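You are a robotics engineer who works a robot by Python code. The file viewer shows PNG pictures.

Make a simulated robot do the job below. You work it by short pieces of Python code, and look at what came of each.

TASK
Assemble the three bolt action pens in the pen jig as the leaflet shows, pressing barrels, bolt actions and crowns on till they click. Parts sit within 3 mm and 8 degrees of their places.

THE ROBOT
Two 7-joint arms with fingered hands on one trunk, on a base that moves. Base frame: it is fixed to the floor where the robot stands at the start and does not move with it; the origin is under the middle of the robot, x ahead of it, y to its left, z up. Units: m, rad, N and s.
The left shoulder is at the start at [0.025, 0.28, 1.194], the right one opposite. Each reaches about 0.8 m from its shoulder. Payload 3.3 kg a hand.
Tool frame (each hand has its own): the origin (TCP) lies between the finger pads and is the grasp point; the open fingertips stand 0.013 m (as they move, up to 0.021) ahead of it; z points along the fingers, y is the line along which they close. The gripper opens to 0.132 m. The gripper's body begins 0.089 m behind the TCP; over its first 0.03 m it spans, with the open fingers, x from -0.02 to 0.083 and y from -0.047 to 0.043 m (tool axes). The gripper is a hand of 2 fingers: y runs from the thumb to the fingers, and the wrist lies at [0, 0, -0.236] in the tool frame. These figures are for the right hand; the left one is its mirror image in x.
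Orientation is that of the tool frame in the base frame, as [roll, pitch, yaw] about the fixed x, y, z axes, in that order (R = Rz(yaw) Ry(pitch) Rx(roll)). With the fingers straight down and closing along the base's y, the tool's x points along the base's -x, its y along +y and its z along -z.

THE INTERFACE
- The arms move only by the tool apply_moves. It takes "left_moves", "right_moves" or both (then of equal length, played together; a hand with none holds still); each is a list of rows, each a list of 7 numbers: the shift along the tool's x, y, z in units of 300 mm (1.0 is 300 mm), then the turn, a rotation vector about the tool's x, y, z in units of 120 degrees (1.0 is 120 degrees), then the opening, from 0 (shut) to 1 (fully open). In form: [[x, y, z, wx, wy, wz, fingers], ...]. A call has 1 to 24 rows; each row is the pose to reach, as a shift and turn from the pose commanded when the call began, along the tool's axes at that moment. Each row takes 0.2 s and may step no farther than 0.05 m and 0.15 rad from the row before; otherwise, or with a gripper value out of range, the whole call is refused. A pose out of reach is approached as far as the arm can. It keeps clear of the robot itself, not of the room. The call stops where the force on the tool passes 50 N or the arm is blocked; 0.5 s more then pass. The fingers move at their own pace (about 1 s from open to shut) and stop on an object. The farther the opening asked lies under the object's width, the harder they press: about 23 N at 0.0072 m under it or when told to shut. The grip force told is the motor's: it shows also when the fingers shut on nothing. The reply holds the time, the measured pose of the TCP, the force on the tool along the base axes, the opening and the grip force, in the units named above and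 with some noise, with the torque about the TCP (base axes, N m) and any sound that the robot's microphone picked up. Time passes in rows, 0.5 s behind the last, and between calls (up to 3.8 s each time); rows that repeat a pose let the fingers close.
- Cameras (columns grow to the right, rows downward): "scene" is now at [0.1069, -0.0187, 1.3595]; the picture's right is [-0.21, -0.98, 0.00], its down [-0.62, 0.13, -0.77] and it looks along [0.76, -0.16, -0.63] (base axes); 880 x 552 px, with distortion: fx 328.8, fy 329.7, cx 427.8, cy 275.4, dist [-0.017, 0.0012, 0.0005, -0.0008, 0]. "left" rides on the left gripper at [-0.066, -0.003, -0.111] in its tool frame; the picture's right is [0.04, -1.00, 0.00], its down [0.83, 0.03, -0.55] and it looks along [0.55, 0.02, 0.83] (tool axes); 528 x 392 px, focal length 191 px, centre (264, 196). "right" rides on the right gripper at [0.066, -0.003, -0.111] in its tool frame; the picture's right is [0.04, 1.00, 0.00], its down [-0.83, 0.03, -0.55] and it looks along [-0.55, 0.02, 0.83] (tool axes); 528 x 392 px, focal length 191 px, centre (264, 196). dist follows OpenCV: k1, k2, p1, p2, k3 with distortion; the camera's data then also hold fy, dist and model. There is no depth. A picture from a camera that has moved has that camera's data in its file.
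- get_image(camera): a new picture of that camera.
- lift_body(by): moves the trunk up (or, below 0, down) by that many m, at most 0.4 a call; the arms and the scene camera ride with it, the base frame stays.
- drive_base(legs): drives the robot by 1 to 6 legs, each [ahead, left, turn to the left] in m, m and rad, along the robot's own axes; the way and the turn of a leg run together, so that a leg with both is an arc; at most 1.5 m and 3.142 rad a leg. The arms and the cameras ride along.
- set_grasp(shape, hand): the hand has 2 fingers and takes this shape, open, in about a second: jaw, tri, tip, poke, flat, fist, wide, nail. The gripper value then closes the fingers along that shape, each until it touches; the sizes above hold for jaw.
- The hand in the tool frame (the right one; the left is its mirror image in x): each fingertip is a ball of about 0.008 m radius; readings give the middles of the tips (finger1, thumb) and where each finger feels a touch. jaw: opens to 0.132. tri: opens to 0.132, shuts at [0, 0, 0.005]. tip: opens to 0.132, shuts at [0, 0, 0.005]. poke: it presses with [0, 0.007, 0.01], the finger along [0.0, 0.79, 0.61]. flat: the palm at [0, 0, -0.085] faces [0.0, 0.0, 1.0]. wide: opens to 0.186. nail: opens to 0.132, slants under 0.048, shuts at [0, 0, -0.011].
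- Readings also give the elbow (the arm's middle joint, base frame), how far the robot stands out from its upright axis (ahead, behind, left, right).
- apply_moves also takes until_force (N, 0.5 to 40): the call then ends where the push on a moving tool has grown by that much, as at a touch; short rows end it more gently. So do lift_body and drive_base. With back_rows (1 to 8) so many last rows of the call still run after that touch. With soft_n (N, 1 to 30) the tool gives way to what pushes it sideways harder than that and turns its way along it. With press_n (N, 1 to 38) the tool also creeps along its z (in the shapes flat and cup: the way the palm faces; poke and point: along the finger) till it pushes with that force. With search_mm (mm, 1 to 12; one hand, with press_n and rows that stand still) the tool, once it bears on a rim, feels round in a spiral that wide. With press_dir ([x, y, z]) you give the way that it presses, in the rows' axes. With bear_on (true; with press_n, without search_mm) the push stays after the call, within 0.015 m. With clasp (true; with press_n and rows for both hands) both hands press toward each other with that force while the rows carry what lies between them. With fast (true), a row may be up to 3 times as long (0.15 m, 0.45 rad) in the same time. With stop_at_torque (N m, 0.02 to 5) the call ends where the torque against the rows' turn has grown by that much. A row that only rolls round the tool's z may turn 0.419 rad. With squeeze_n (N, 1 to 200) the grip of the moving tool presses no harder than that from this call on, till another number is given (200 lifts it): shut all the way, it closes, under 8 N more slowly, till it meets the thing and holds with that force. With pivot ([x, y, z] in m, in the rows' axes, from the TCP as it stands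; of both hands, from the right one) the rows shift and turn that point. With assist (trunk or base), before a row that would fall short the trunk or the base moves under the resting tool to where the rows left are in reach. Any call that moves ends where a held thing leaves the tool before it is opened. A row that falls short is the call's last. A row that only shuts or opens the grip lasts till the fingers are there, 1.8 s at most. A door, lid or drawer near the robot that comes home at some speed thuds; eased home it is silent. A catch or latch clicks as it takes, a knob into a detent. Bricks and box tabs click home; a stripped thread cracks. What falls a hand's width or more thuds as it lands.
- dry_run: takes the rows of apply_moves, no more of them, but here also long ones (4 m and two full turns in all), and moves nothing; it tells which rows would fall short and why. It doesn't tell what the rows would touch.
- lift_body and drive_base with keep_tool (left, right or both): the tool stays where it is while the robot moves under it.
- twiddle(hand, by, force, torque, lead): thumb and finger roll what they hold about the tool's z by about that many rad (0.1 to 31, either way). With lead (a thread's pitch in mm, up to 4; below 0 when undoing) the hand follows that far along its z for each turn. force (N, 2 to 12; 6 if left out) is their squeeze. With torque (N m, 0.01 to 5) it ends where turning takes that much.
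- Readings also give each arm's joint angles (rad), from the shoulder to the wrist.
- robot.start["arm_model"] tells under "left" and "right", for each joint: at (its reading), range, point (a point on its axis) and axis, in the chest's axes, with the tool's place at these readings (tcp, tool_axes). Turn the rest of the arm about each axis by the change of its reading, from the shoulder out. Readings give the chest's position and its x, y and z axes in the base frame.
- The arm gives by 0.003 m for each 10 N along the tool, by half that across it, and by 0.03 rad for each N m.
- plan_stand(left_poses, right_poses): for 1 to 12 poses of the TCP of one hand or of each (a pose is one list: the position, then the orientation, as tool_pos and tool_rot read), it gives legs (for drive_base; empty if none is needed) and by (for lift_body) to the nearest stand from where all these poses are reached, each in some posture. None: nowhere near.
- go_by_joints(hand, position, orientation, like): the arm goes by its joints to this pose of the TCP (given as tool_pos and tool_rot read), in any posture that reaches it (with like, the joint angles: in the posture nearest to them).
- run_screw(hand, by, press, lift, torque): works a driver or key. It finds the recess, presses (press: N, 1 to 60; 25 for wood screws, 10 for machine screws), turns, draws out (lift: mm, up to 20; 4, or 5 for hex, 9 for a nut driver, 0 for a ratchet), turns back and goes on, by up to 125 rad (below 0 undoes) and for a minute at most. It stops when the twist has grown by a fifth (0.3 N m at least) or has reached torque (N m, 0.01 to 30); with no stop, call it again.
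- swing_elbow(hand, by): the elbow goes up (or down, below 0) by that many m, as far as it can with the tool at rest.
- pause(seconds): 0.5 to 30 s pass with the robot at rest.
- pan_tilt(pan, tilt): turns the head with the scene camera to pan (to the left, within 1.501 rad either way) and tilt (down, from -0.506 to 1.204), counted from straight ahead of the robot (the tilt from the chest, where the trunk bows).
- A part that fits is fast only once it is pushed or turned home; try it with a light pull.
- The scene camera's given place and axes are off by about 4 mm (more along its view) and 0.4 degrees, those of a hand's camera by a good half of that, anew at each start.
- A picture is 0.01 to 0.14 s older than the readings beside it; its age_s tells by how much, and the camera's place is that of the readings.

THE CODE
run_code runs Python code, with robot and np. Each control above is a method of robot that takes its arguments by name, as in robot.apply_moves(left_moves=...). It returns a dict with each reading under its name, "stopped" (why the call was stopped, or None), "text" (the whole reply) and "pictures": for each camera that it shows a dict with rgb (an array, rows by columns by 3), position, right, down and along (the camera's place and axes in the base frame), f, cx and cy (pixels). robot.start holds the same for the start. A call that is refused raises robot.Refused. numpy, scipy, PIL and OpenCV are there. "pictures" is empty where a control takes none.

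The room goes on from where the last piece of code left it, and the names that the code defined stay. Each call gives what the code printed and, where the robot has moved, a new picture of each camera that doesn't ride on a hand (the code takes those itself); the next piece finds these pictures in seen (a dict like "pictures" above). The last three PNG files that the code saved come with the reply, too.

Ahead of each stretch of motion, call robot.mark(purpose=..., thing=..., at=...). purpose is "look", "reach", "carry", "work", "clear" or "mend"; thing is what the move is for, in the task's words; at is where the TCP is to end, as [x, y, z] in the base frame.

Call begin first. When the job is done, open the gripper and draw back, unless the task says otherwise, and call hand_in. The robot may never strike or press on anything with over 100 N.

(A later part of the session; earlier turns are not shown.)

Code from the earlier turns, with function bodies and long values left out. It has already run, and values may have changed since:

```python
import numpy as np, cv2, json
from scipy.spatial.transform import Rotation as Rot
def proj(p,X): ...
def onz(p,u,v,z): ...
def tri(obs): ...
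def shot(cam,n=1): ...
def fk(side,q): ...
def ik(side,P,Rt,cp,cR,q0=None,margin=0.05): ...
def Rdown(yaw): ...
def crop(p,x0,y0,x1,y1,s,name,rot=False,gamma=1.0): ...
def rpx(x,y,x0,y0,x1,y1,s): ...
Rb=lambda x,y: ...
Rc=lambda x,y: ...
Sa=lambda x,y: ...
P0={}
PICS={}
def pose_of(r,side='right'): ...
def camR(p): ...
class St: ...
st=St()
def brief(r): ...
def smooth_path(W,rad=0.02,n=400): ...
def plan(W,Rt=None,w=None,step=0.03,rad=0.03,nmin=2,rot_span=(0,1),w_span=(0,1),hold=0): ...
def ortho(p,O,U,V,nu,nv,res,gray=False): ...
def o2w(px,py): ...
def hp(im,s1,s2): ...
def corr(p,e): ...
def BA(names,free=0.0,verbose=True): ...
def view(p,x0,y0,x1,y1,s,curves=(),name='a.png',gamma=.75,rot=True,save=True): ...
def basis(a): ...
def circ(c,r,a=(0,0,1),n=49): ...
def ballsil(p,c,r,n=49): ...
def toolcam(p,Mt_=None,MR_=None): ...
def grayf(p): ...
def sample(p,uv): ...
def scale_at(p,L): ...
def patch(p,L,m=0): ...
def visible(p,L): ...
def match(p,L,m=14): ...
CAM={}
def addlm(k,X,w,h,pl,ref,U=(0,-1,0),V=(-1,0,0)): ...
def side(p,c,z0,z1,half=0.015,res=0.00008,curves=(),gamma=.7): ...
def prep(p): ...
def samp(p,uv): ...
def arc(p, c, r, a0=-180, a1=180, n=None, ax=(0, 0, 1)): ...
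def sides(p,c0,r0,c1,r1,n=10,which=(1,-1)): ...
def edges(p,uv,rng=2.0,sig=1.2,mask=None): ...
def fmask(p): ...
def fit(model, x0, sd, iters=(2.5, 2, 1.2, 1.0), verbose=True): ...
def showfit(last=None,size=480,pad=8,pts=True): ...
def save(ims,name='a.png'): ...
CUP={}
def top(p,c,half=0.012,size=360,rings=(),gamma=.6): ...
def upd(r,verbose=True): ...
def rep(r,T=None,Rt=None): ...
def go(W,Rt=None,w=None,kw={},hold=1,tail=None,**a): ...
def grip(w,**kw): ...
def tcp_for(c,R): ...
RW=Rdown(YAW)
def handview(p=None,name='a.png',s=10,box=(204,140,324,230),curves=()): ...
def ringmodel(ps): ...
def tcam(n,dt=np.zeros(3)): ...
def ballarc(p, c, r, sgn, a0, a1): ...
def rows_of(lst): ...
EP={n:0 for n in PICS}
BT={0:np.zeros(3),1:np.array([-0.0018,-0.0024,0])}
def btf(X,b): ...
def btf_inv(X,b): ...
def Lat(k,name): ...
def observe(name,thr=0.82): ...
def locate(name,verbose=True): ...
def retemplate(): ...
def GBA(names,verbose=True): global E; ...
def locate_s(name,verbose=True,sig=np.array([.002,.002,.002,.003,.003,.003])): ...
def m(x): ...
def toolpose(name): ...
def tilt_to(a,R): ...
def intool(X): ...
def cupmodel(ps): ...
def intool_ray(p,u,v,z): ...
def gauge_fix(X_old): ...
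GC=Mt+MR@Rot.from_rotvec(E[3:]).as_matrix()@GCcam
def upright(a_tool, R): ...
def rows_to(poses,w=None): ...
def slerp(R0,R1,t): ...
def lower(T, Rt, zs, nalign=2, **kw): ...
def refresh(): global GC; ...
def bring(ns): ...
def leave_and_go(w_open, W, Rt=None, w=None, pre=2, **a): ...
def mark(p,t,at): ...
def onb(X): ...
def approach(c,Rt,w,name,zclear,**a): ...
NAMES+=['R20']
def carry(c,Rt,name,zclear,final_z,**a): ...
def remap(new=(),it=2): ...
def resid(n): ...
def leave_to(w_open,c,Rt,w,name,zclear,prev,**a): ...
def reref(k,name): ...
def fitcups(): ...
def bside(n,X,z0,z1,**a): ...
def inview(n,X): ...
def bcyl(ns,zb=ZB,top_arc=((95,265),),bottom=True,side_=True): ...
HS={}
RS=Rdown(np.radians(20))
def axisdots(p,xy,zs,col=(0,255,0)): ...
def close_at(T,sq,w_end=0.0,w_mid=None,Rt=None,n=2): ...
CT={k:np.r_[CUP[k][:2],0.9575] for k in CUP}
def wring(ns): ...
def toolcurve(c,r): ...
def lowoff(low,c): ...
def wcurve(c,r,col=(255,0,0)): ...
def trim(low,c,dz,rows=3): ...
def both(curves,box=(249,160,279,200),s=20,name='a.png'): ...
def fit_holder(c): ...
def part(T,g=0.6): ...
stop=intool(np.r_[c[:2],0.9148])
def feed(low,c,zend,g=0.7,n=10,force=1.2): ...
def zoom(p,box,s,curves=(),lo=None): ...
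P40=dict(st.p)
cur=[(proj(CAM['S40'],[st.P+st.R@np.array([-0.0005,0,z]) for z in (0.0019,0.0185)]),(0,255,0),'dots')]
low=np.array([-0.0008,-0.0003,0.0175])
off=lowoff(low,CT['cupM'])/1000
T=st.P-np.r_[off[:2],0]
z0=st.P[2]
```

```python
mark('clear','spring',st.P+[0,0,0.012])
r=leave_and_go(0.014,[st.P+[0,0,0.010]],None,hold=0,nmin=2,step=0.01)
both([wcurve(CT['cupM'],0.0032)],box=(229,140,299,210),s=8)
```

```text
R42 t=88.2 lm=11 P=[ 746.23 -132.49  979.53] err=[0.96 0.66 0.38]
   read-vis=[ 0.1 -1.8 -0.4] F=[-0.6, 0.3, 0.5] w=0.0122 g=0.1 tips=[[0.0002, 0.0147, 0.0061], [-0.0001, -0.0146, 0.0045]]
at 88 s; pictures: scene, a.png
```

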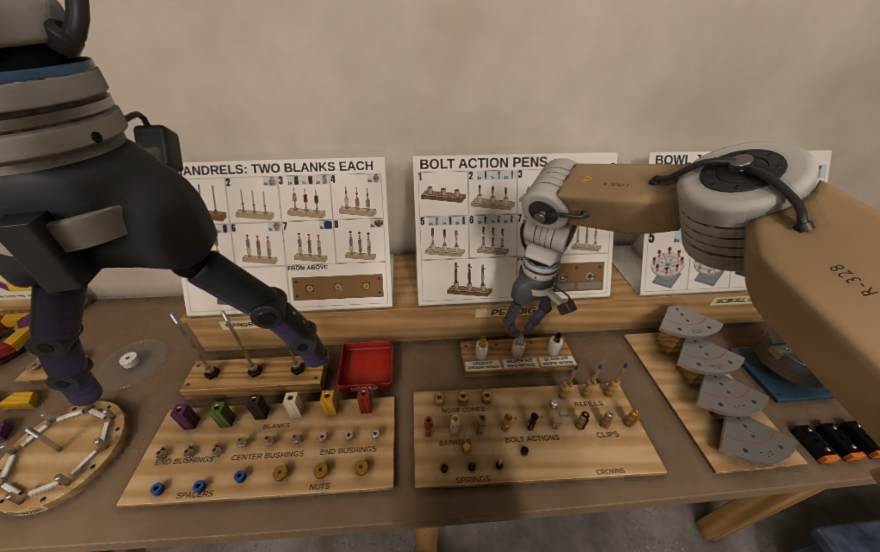

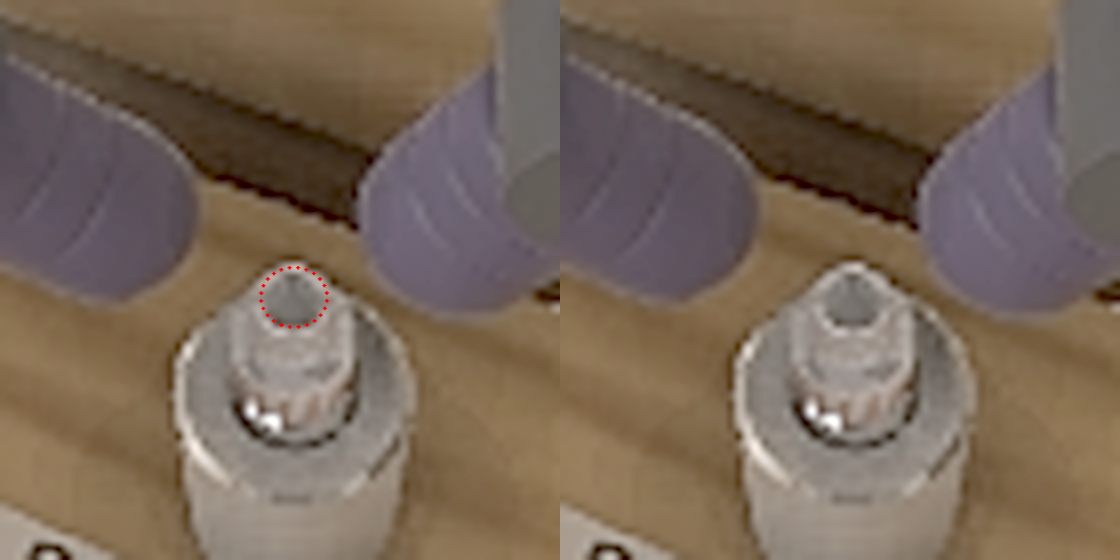

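```python
c=onb(np.r_[HS[3][:2],0.9105])+[-0.0002,0,0]
r=approach(c,RS,0.014,'spring',0.983,step=0.035,rad=0.04)
c=np.r_[fit_holder(c),0.9112]
print('offset (tool)',(intool(c)-GC)*1000)
a=view(st.p,244,160,284,205,14,[axisdots(st.p,c,np.arange(0.896,0.9201,0.004))],save=False,gamma=.55)
save(a)
```

```text
R43 landmarks 13 rms px 0.148 d [ 0.64  0.5  -0.38  0.37  0.25 -1.57]
R43 t=91.6 lm=13 P=[528.82 -41.09 914.23] err=[-0.14 -0.43 -1.25] rerr=[-1.   1.8  0.7]
   read-vis=[-0.1 -0.9 -0.3] F=[-0.1, -0.5, 0.0] w=0.0122 g=0.1 tips=[[0.0002, 0.0147, 0.0061], [-0.0001, -0.0146, 0.0045]]
   right_mean force [-0.03, -0.08, -0.08]
fit [528.83 -40.9 ] sd [0.08 0.06] n 22 med|r| 0.1
vs predicted [-0.2205  0.1513]
offset (tool) [-0.1244  0.5731 -1.9486]
at 92 s; pictures: scene, a.png
```

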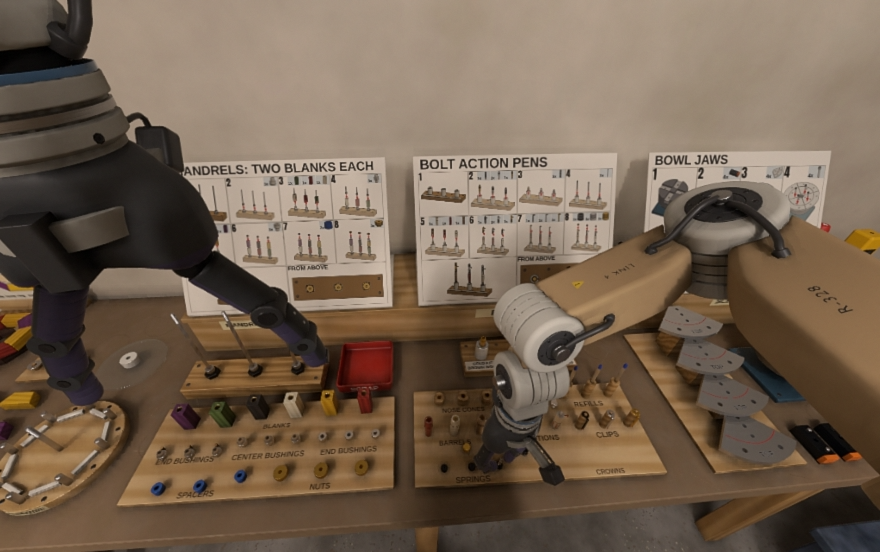

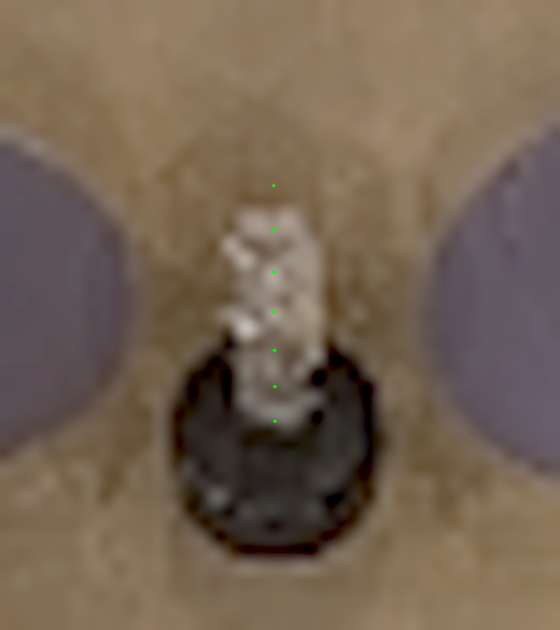

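```python
r=close_at(part(tcp_for(c,st.R),0.3),3,w_end=0.0015)
stop=intool(np.r_[c[:2],0.9148]); low=intool(np.r_[c[:2],0.8985]); print(stop*1000,low*1000)
a=zoom(st.p,(252,163,277,195),18,[toolcurve(stop,0.0022),toolcurve(low,0.0022)])
assert 'right_touch' in r and r['right_gripper_force']>1.5
r=carry([*CT['cupR'][:2],0.9785],RS,'spring',1.003,0.97,step=0.028)
print('low end off',lowoff(low,CT['cupR']).round(2))
save(np.hstack([a,zoom(st.p,(252,163,277,195),18,[toolcurve(stop,0.0022),toolcurve(low,0.0022),wcurve(CT['cupR'],0.0032)]),zoom(st.p,(252,163,277,195),18)]))
```

```text
R44 t=92.9 lm=12 P=[529.13 -41.33 916.55] err=[ 0.34 -0.42  0.37] rerr=[ 0.1 -0.3 -0.3]
   read-vis=[-0.3 -1.8 -0.8] F=[-0.1, 0.5, -0.1] w=0.0007 g=3.1 tips=[[-0.0002, 0.008, 0.0046], [0.0002, -0.008, 0.0053]]
   right_mean force [-0.46, 0.21, 0.29]
   right_touch [[-0.001, 0.0021, 0.0052], [0.0001, -0.002, 0.0041]]
[0.1269 0.51   1.7494] [ 0.0981  0.5144 18.0493]
R45 t=97.2 lm=10 P=[ 745.5  -213.23  985.01] err=[-0.41 -0.48  1.54] rerr=[-1.2  1.9 -0.3]
   read-vis=[-0.7 -0.4 -0.8] F=[-0.2, -0.5, 0.2] w=0.0001 g=2.5 tips=[[0.0002, 0.0087, 0.0068], [0.0002, -0.008, 0.0053]]
   right_mean force [-0.06, 0.2, 0.13]
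   right_touch [[0.0, 0.0038, 0.0051], [-0.0001, -0.0016, 0.0051]]
low end off [-0.81  0.34  9.83]
at 97 s; pictures: scene, a.png
```

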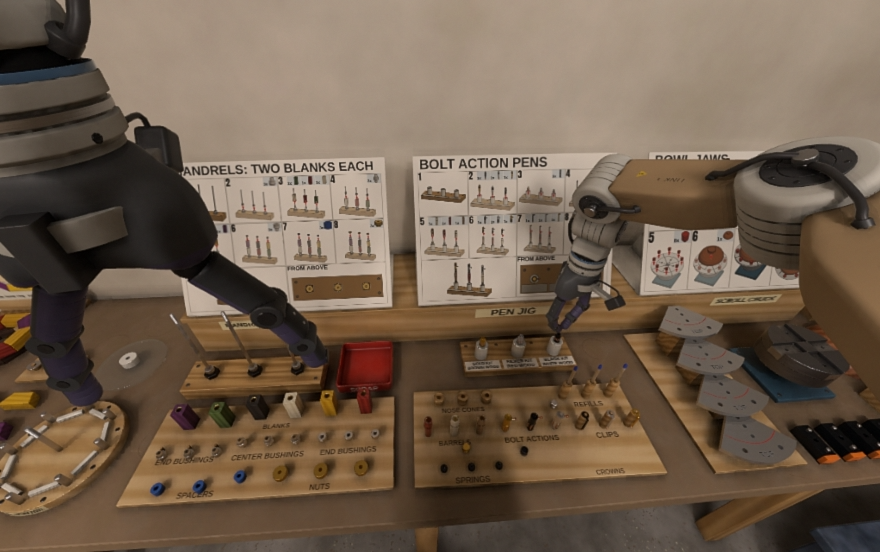

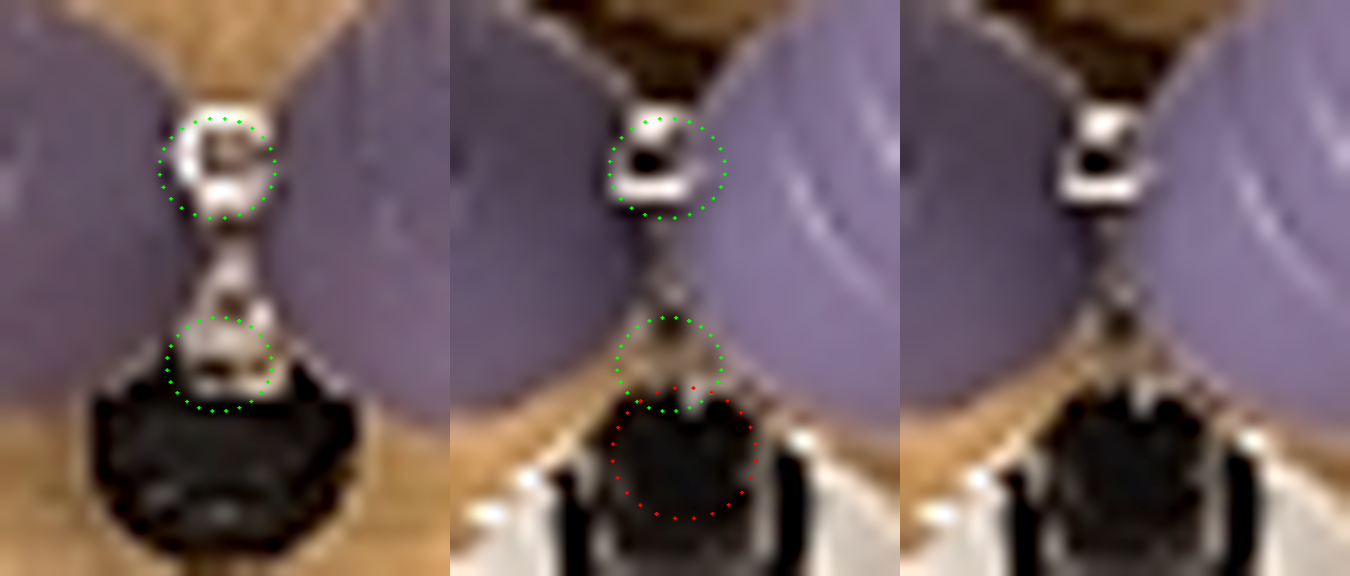

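```python
low=np.array([-0.0003,0.0002,0.018])
off=lowoff(low,CT['cupR'])/1000; T=st.P-np.r_[off[:2]*0.7,0]; z0=st.P[2]
r=lower(T,st.R.copy(),[z0-.002,z0-.005,z0-.007,z0-.0078,z0-.0078],nalign=2)
print('low end off',lowoff(low,CT['cupR']).round(2))
save(np.hstack([zoom(st.p,(252,163,277,195),20,[toolcurve(low,0.0022),wcurve(CT['cupR'],0.0032),wcurve(CT['cupR']-[0,0,0.0072],0.0063)]),zoom(st.p,(252,163,277,195),20)]))
```

```text
R46 t=98.3 lm=10 P=[ 745.57 -212.71  976.88] err=[-0.16  0.64 -0.33] rerr=[-0.4  0.9 -0.3]
   read-vis=[ 0.3 -1.7 -0.7] F=[-0.2, -0.5, 0.6] w=0.0001 g=3.1 tips=[[0.0002, 0.0087, 0.0068], [0.0002, -0.008, 0.0053]]
   right_touch [[-0.0004, 0.003, 0.0052], [-0.0004, -0.0011, 0.0054]]
low end off [-0.27  0.69  1.75]
at 98 s; pictures: scene, a.png
```

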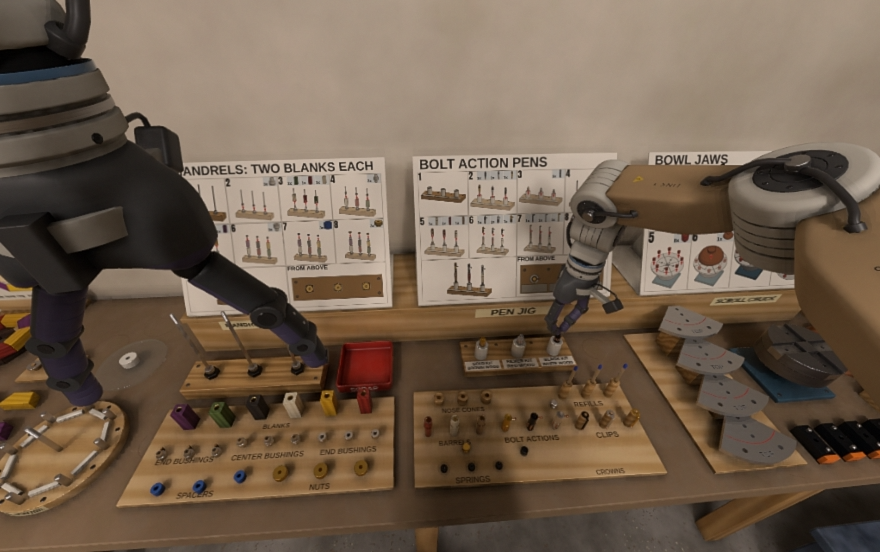

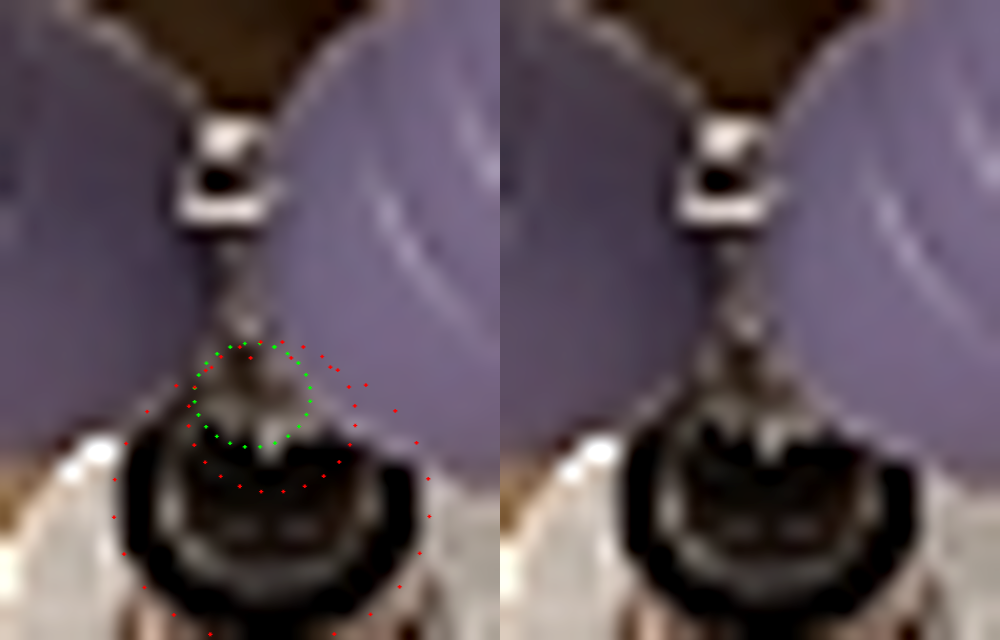

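```python
low=np.array([-0.0003,-0.0002,0.018])
r=feed(low,CT['cupR'],0.9695,g=0.7,n=7)
save(zoom(st.p,(252,163,277,195),16))
```

```text
R47 t=100.3 lm=9 P=[ 744.9  -213.06  968.91] err=[-0.77 -0.14 -0.59] rerr=[ 0.7 -1.3 -0.2]
   read-vis=[-0.4 -0.6 -1.6] F=[0.1, -0.4, 0.0] w=0.0001 g=3.4 tips=[[0.0002, 0.0087, 0.0068], [0.0002, -0.008, 0.0053]]
   right_touch [[0.0, 0.0034, 0.0056], [-0.0005, -0.0009, 0.005]]
low end off [-0.78 -0.03 -6.22]
at 100 s; pictures: scene, a.png
```

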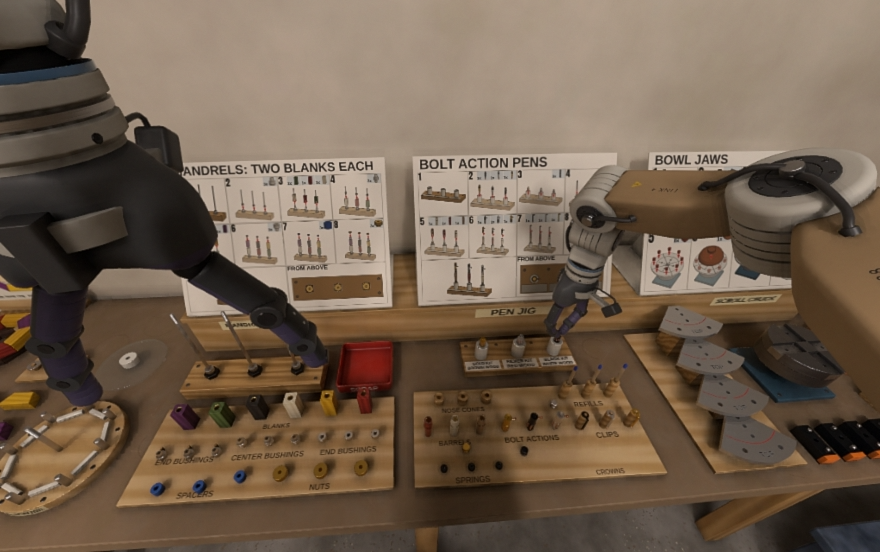

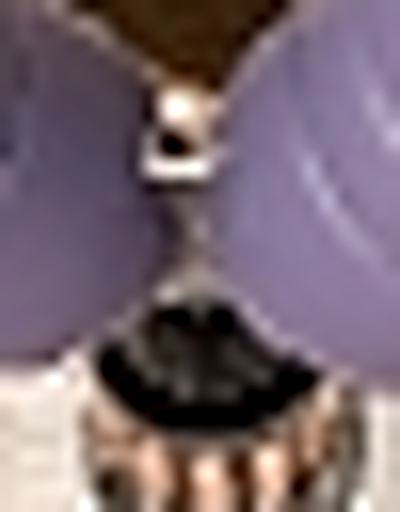

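```python
mark('clear','spring',st.P+[0,0,0.012])
r=leave_and_go(0.016,[st.P+[0,0,0.012]],None,hold=0,nmin=2,step=0.01)
view(st.p,0,0,528,392,2,name='a.png')
remap(['R37','R39','R43','R45',st.name],it=1); fitcups()
RF={k:P0['ref%d'%k]+[0,0.0013,0.001] for k in (1,2,3)}
print({k:[n for n in NAMES if inview(n,X)] for k,X in RF.items()})
save(np.hstack([bside(n,RF[1],0.885,0.995,half=0.014,res=0.00015) for n in ('R3','R27','R29','R43','R39','R45',st.name)]),'b.png')
```

```text
R48 t=102.0 lm=11 P=[ 745.77 -213.69  980.39] err=[ 0.87 -0.62 -0.53]
   read-vis=[ 0.3 -1.2 -1. ] F=[-0.5, -0.6, 0.3] w=0.0153 g=0.0 tips=[[-0.0001, 0.0162, 0.005], [0.0003, -0.0169, 0.0052]]
E [ 0.76  0.11 -0.12 -1.32  3.17 -0.38] rms 0.075 z0 0.89082 z1 0.90058 dsd [0.48 0.53 0.8  0.61 0.64 1.23] BT {0: array([0., 0., 0.]), 1: array([-1.81, -2.44,  0.26])}
map shift jig [-0.3   0.31  0.07] board [-0.26  0.27  0.18]
fit [747.69 -53.57 935.55  12.95] sd [0.07 0.02 0.09 0.03] n 264 med|r| 0.1
fit [ 746.66 -133.41  935.43   12.94] sd [0.04 0.03 0.11 0.02] n 242 med|r| 0.1
fit [ 745.91 -213.48  935.44   12.92] sd [0.06 0.05 0.15 0.03] n 196 med|r| 0.14
{1: ['R1', 'R2', 'R3', 'R27', 'R45'], 2: ['R1', 'R2', 'R27'], 3: ['R1', 'R2']}
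at 102 s; pictures: scene, a.png, b.png
```

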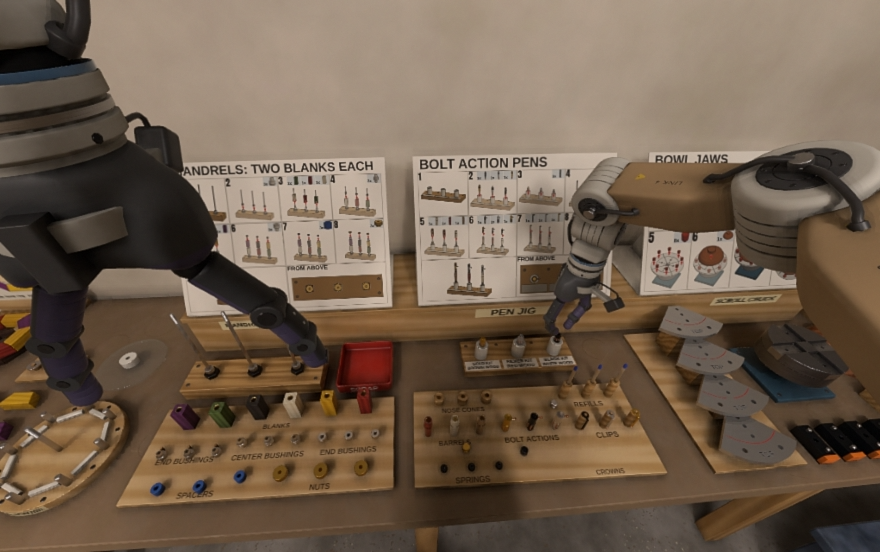

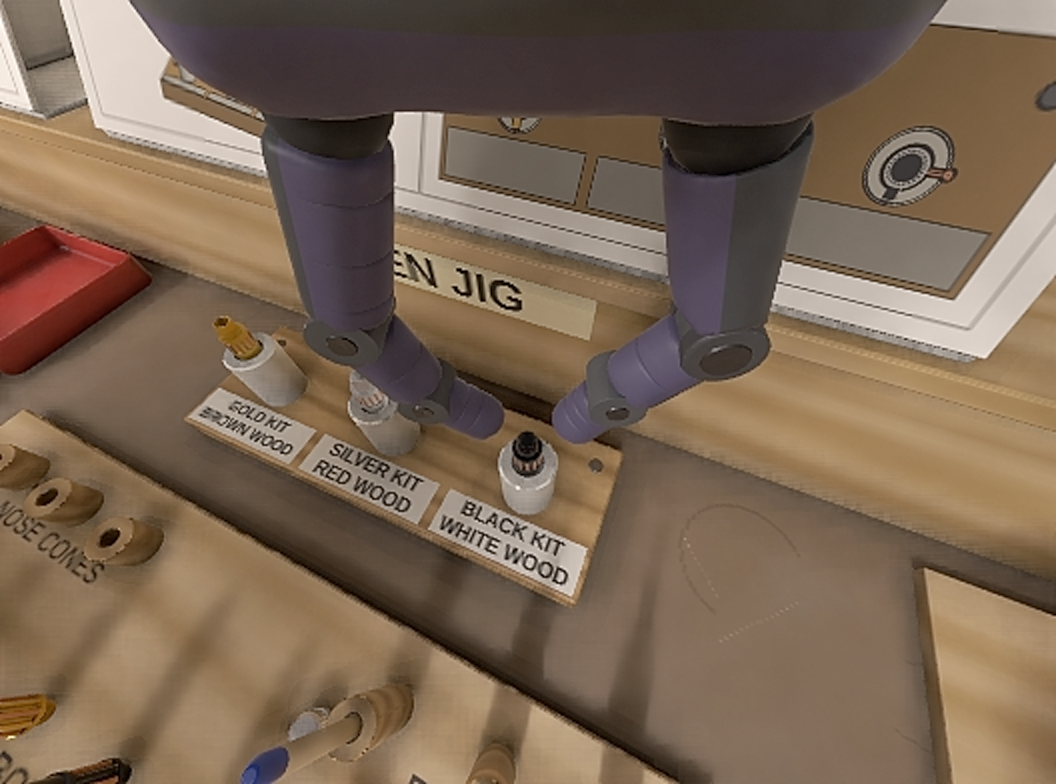

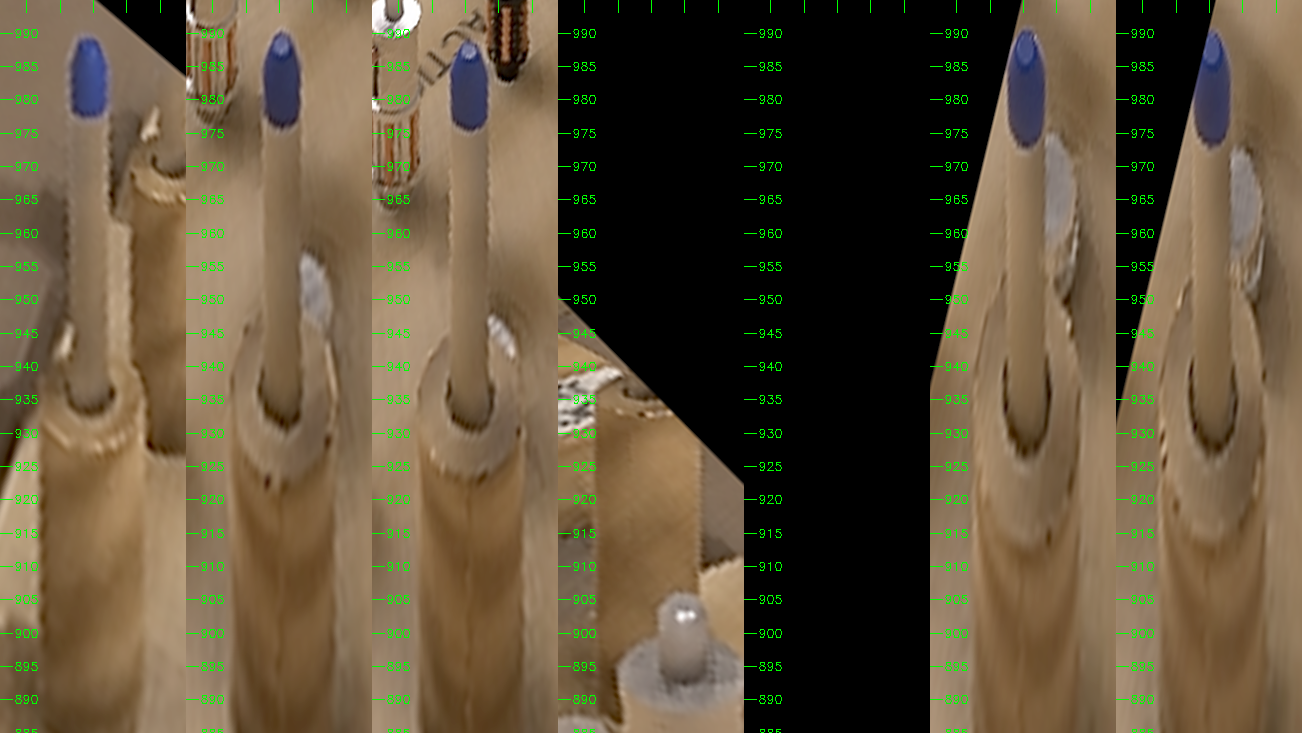

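```python
def blue_centroid(p,X,h=12):
    uv=proj(p,X)[0]; sc=np.linalg.norm(proj(p,np.array(X)+[0,0,0.001])[0]-uv); d=np.linalg.norm(X-p['position'])
    h=int(max(5,0.011*p['f']/d*2)); u,v=int(round(uv[0])),int(round(uv[1])); H,W=p['rgb'].shape[:2]
    if u<h*.6 or v<h*.6 or u>W-h*.6 or v>H-h*.6: return None
    x0,y0=max(0,u-h),max(0,v-h); im=p['rgb'][y0:v+h+1,x0:u+h+1].astype(float)
    b=(im[...,2]-im[...,0])/(im.sum(-1)+30); bg=np.median(b); mx=b.max()
    if mx<0.1: return None
    w=np.clip((b-bg-0.04)/(0.8*mx-bg-0.04),0,1); Y,Xx=np.mgrid[:im.shape[0],:im.shape[1]]
    return (w*Xx).sum()/w.sum()+x0,(w*Y).sum()/w.sum()+y0
for n in ('R28','R29','R46','R47'): locate(n,False)
for n in ('S1','S2','S3','S17','S32'): locate_s(n,False)
def shiftcam(n):
    # camera expressed in the board's first frame
    p=dict(CAM[n]); b=BT[EP[n]]; Rz=Rot.from_euler('z',-b[2]).as_matrix(); p['position']=btf_inv(p['position'],b)
    for k in ('right','down','along'): p[k]=Rz@p[k]
    return p
for k in (1,2,3):
    obs=[]
    for n in ('R1','R2','R3','R27','R28','R29','S1','S2','S32'):
        p=shiftcam(n); uv=blue_centroid(p,np.r_[RF[k][:2],0.984])
        if uv is not None: obs.append((p,*uv))
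    X,e=tri(obs); RF[k]=X; print(k,X*1000,len(obs),(np.array(e)*1000).round(2))
```

```text
R29 landmarks 9 rms px 0.156 d [-0.15  1.    0.87  1.45 -3.35  1.16]
1 [ 647.0146 -192.65    984.4329] 9 [1.95 1.89 1.82 2.23 2.37 1.96 3.68 5.88 4.97]
2 [ 643.4731 -239.407   984.1661] 5 [0.09 0.15 0.3  0.19 0.69]
3 [ 642.2229 -285.8807  983.5512] 5 [0.16 0.15 0.2  0.17 0.17]
at 102 s; pictures: none, as the robot has not moved
```

```python
obs=[]
for n in ('R1','R2','R3','R27','R28','R29'):
    p=shiftcam(n); uv=blue_centroid(p,np.array([0.6448,-0.1933,0.984]))
    if uv is not None: obs.append((p,*uv))
X,e=tri(obs); RF[1]=X; print(X*1000,(np.array(e)*1000).round(2))
assert max(e)<0.001
c=onb(np.r_[RF[1][:2],0.966])
r=approach(c,RW,0.018,'refill',1.012,step=0.028,rad=0.02,rot_span=(0,0.7))
print('offset (tool)',(intool(c)-GC)*1000)
uv=blue_centroid(st.p,onb(RF[1])); print((onz(st.p,*uv,RF[1][2])-onb(RF[1]))*1000)
both([axisdots(st.p,c,np.arange(0.936,0.99,0.004))],box=(234,145,294,225),s=10)
```

```text
[ 645.4655 -193.9381  983.8364] [0.11 0.22 0.31 0.18 0.57 0.19]
R49 t=104.4 lm=14 P=[ 640.56 -195.04  970.66] err=[-2.89  1.02 -0.34] rerr=[-0.3 -2.1  2.6]
   read-vis=[ 0.3 -1.8 -1.9] F=[-0.3, 0.7, 0.6] w=0.0153 g=0.0 tips=[[-0.0001, 0.0162, 0.005], [0.0003, -0.0169, 0.0052]]
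   right_mean force [0.5, -0.24, -0.49]
offset (tool) [-1.0602 -2.8611 -0.3311]
[ 1.0217 -5.5627  0.    ]
at 104 s; pictures: scene, a.png
```

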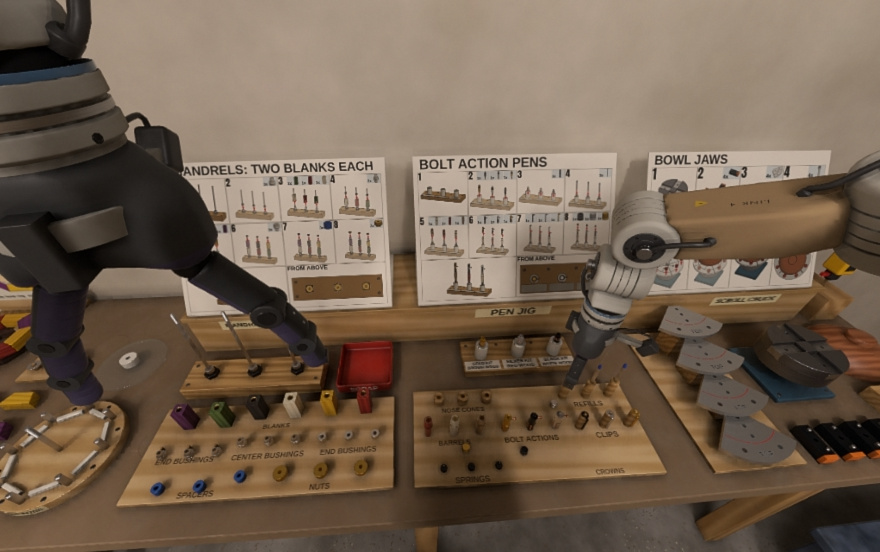

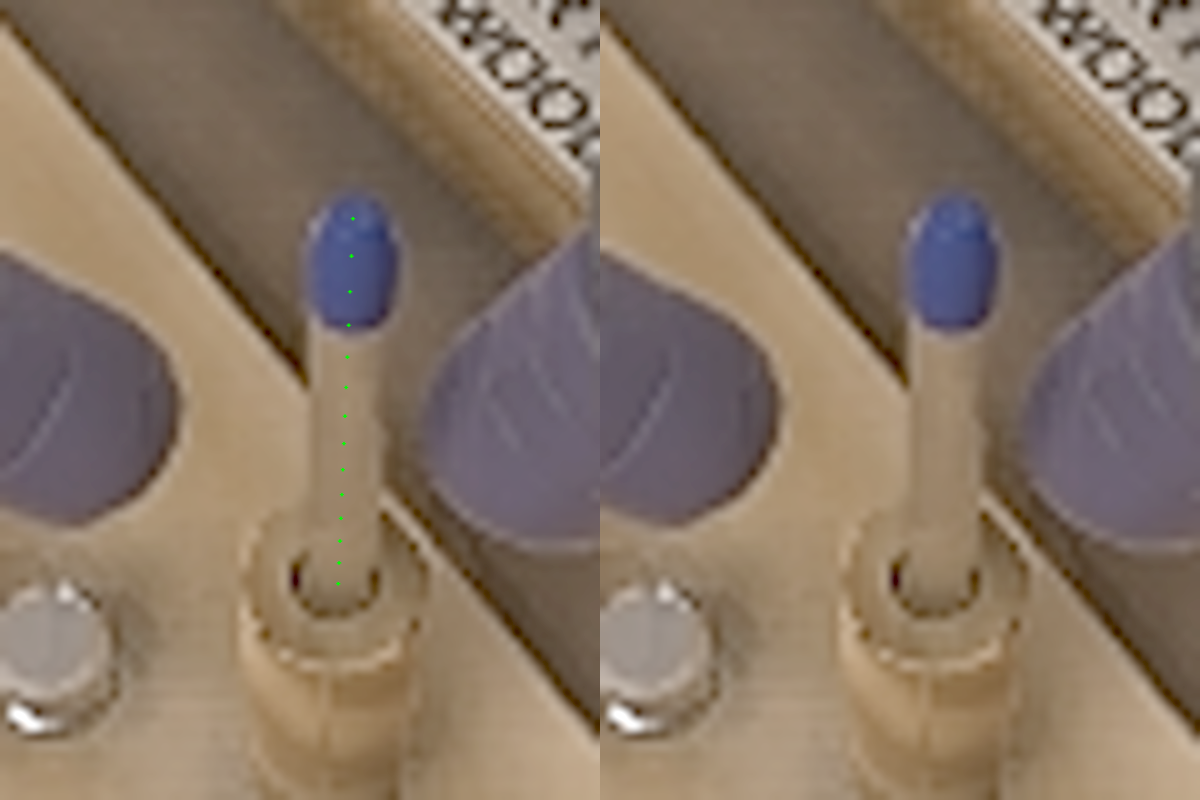

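```python
Pa=st.P.copy(); qa=np.array(st.r['right_joint angles']); print(st.r['chest position'],st.r['chest axes'],st.r['robot x, y, heading'])
r=robot.pause(seconds=0.5); upd(r); rep(r,Pa); print(np.array(r['right_joint angles'])-qa); print(r['chest position'],r['chest axes'])
```

```text
[0.2181, 0.0995, 1.3153] [[0.9915, 0.13, -0.0084], [-0.13, 0.9915, 0.0012], [0.0085, -0.0001, 1.0]] [0.2093, 0.1007, 0.127]
R50 t=104.9 lm=14 P=[ 640.66 -195.01  970.89] err=[0.1  0.03 0.22]
   read-vis=[ 0.3 -1.8 -1.9] F=[-0.4, 0.3, 0.6] w=0.0153 g=0.0 tips=[[-0.0001, 0.0162, 0.005], [0.0003, -0.0169, 0.0052]]
   right_mean force [0.3, -0.36, -0.21]
[ 0.     0.002  0.002  0.    -0.001  0.     0.002]
[0.2181, 0.0996, 1.3153] [[0.9915, 0.1301, -0.0084], [-0.1301, 0.9915, 0.0012], [0.0085, -0.0001, 1.0]]
at 105 s; pictures: scene
```

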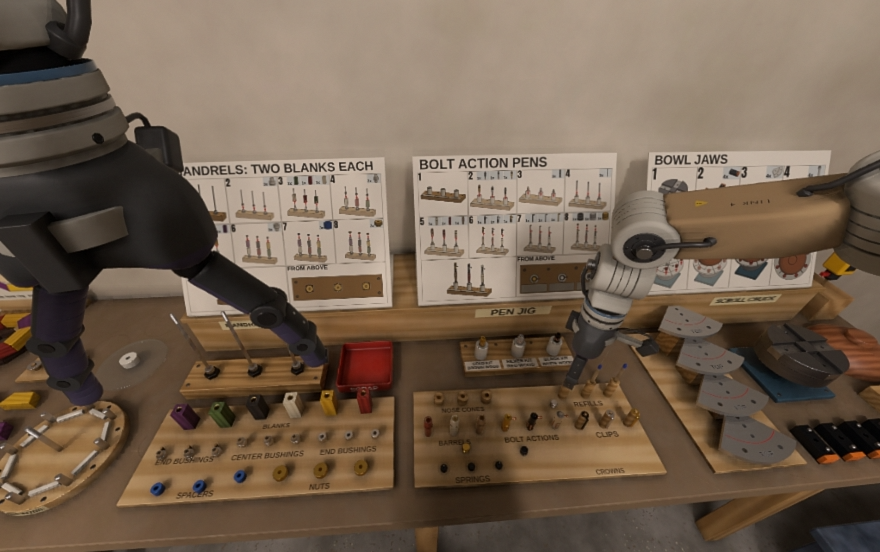

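```python
def centre(c,w,g=0.8,tol=0.0008,tries=2):
    for i in range(tries):
        off=intool(c)-GC
        if np.hypot(off[0],off[1])<tol: break
        T=part(tcp_for(c,st.R),g)
        r=robot.apply_moves(right_moves=rows_to([((st.P+T)/2,st.R),(T,st.R),(T,st.R)],w)); st.w=w; upd(r); rep(r,T)
    print('offset (tool)',((intool(c)-GC)*1000).round(2))
centre(c,0.012)
r=grip(0.002,squeeze_n=4)
both([axisdots(st.p,c,np.arange(0.936,0.99,0.004))],box=(234,145,294,225),s=10)
ZG=st.P[2]
```

```text
R51 landmarks 12 rms px 0.134 d [ 0.27  0.55 -0.62 -2.12 -0.88  0.49]
R51 t=105.8 lm=12 P=[ 643.62 -195.47  971.89] err=[0.74 0.39 0.89]
   read-vis=[-0.9 -1.2 -1.5] F=[-0.4, -0.1, -0.7] w=0.0124 g=0.1 tips=[[-0.0006, 0.0142, 0.0055], [-0.0006, -0.0148, 0.0044]]
offset (tool) [ 0.57 -0.24  0.89]
R52 landmarks 12 rms px 0.138 d [ 0.29  0.55 -0.64 -2.1  -0.95  0.53]
R52 t=106.9 lm=12 P=[ 643.62 -195.56  971.82]
   read-vis=[-0.9 -1.2 -1.5] F=[0.0, 0.2, 0.2] w=0.0017 g=4.5 tips=[[0.0004, 0.0082, 0.0048], [0.0, -0.0091, 0.0046]]
   right_mean force [-0.17, 0.03, -0.22]
   right_touch [[-0.0004, 0.0029, 0.0054], [0.0004, -0.0035, 0.0058]]
at 107 s; pictures: scene, a.png
```

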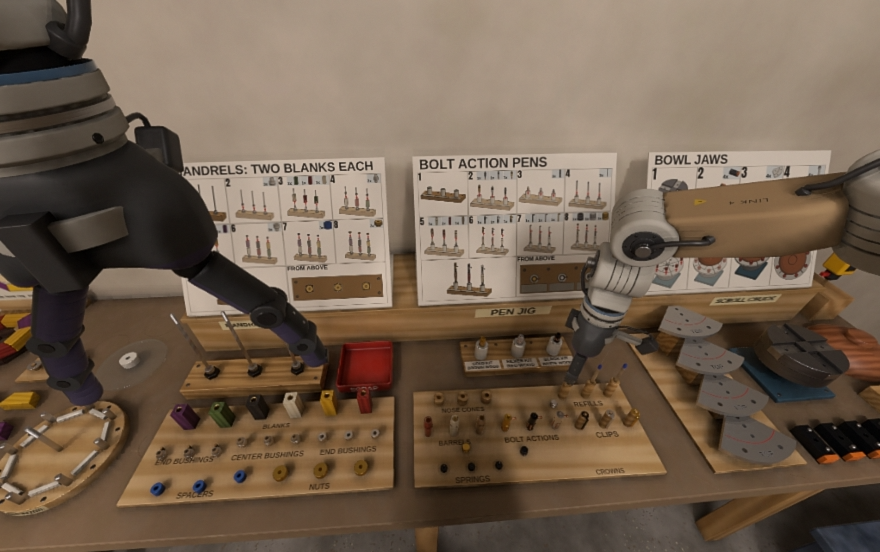

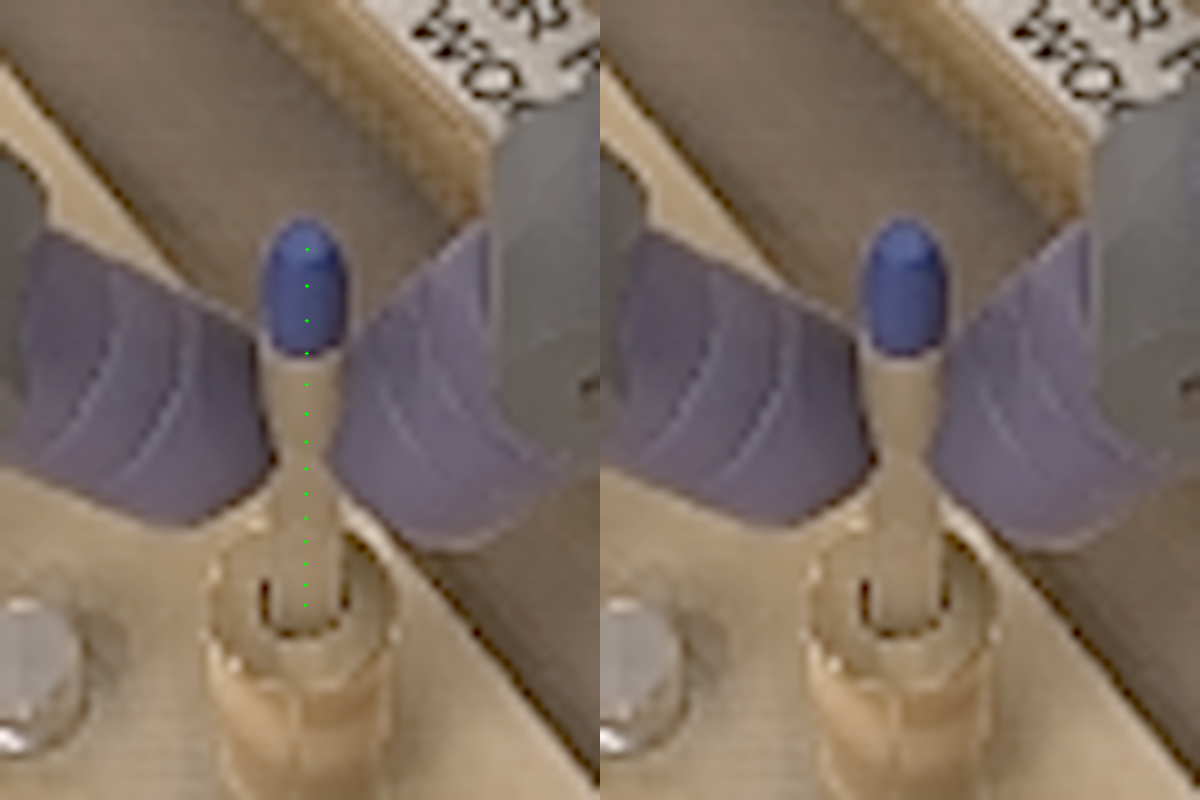

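```python
top_pre=intool(np.r_[c[:2],0.988]); tip_pre=intool(np.r_[c[:2],0.8908]); print(top_pre*1000,tip_pre*1000)
r=carry([*CUP['cupL'][:2],1.042],RW,'refill',1.058,0.99,step=0.02,rad=0.025)
view(st.p,0,0,528,392,2,name='b.png')
def taxis(a,b,n=12): return (proj(st.p,[st.P+st.R@(a+(b-a)*t) for t in np.linspace(0,1,n)]),(0,255,0),'dots')
both([taxis(top_pre,tip_pre),wcurve(CT['cupL'],0.0032)],box=(239,125,289,215),s=11)
```

```text
[  0.5757  -0.5814 -16.1751] [ 0.6199 -0.4289 81.0248]
R53 t=111.6 lm=16 P=[ 749.23  -54.35 1046.96] err=[ 1.77 -1.08 -0.04] rerr=[-1.2 -0.5 -3. ]
   read-vis=[-0.1 -0.4 -0.7] F=[0.4, 0.5, 0.4] w=0.0012 g=3.7 tips=[[0.0004, 0.0082, 0.0048], [0.0, -0.0091, 0.0046]]
   right_mean force [-0.11, -0.06, 0.08]
   right_touch [[-0.0003, 0.0035, 0.0051], [-0.0001, -0.0032, 0.0051]]
at 112 s; pictures: scene, b.png, a.png
```

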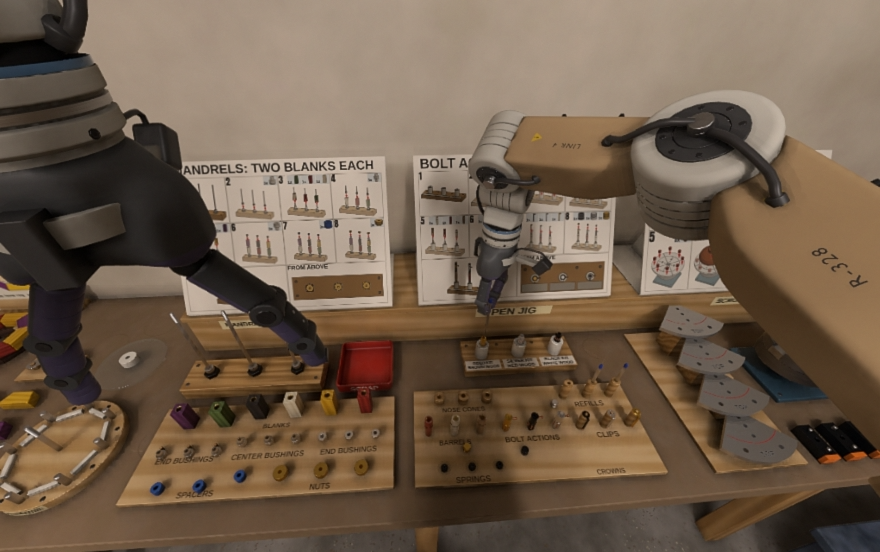

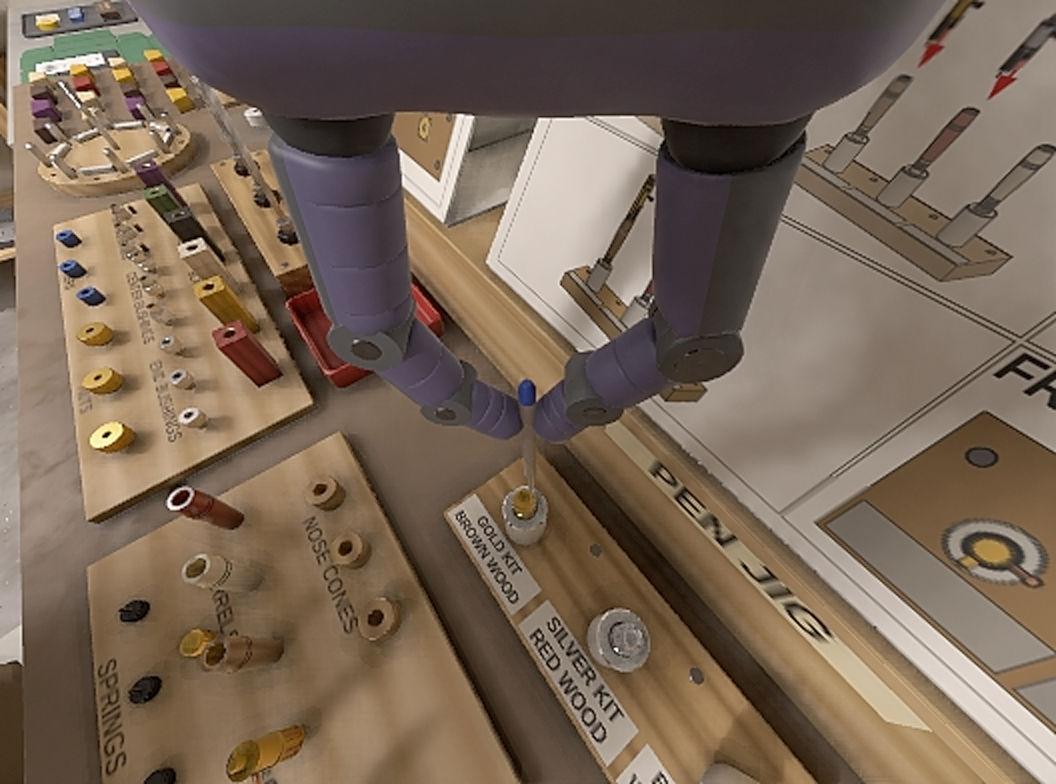

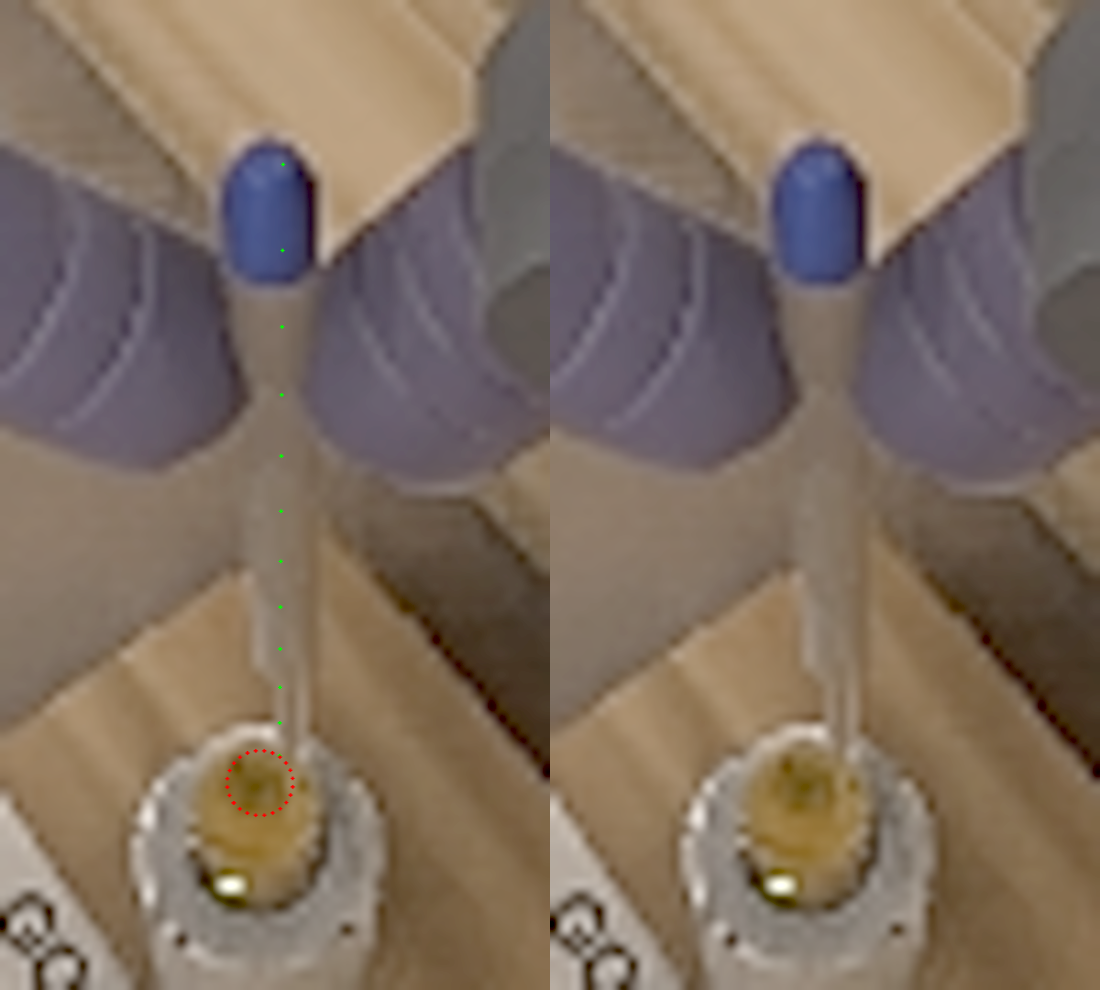

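```python
B=(239,125,289,215)
tip=intool_ray(st.p,*rpx(295,754,*B,11),0.081); tp=intool_ray(st.p,*rpx(267,166,*B,11),-0.0162); print(tip*1000,tp*1000)
x=fit(wring(['R36','R48','R53']),np.r_[CUP['cupL'][:2],0.957,0.0032],[.001,.001,.001,.0003],iters=(1.5,1,1)); CT['cupL']=x[:3]
def align(tip,tp,c,gap,R0=None,g=0.85,n=4):
    Ri=upright(tp-tip,st.R if R0 is None else R0)
    cur=st.P+st.R@tip; aim=np.r_[c[:2]+(1-g)*(cur[:2]-c[:2]),c[2]+gap]
    poses=[]
    for t in list(np.linspace(0,1,n+1)[1:])+[1]:
        R=slerp(st.R,Ri,min(1,t*1.3)); X=cur+(aim-cur)*np.array([min(1,t*1.3)]*2+[t]); poses.append((X-R@tip,R))
    r=robot.apply_moves(right_moves=rows_to(poses)); upd(r); rep(r,poses[-1][0],Ri); print('low end off',lowoff(tip,c).round(2)); return r
r=align(tip,tp,CT['cupL'],0.003)
both([taxis(tp,tip),wcurve(CT['cupL'],0.0032)],box=B,s=11)
```

```text
[ 0.4541 -1.9144 81.    ] [  0.7644   0.2655 -16.2   ]
fit [747.13 -53.95 957.95   3.  ] sd [0.06 0.09 0.11 0.04] n 88 med|r| 0.2
R54 t=112.8 lm=17 P=[ 747.84  -53.46 1041.77] err=[-0.17  0.2  -0.2 ] rerr=[-3.2 -0.7  1.7]
   read-vis=[-0.3  0.3 -2. ] F=[-0.1, 0.2, -0.3] w=0.0012 g=4.4 tips=[[0.0004, 0.0082, 0.0048], [0.0, -0.0091, 0.0046]]
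   right_touch [[0.0, 0.0037, 0.0052], [0.0001, -0.0028, 0.0048]]
low end off [ 0.38 -0.37  2.8 ]
at 113 s; pictures: scene, a.png
```

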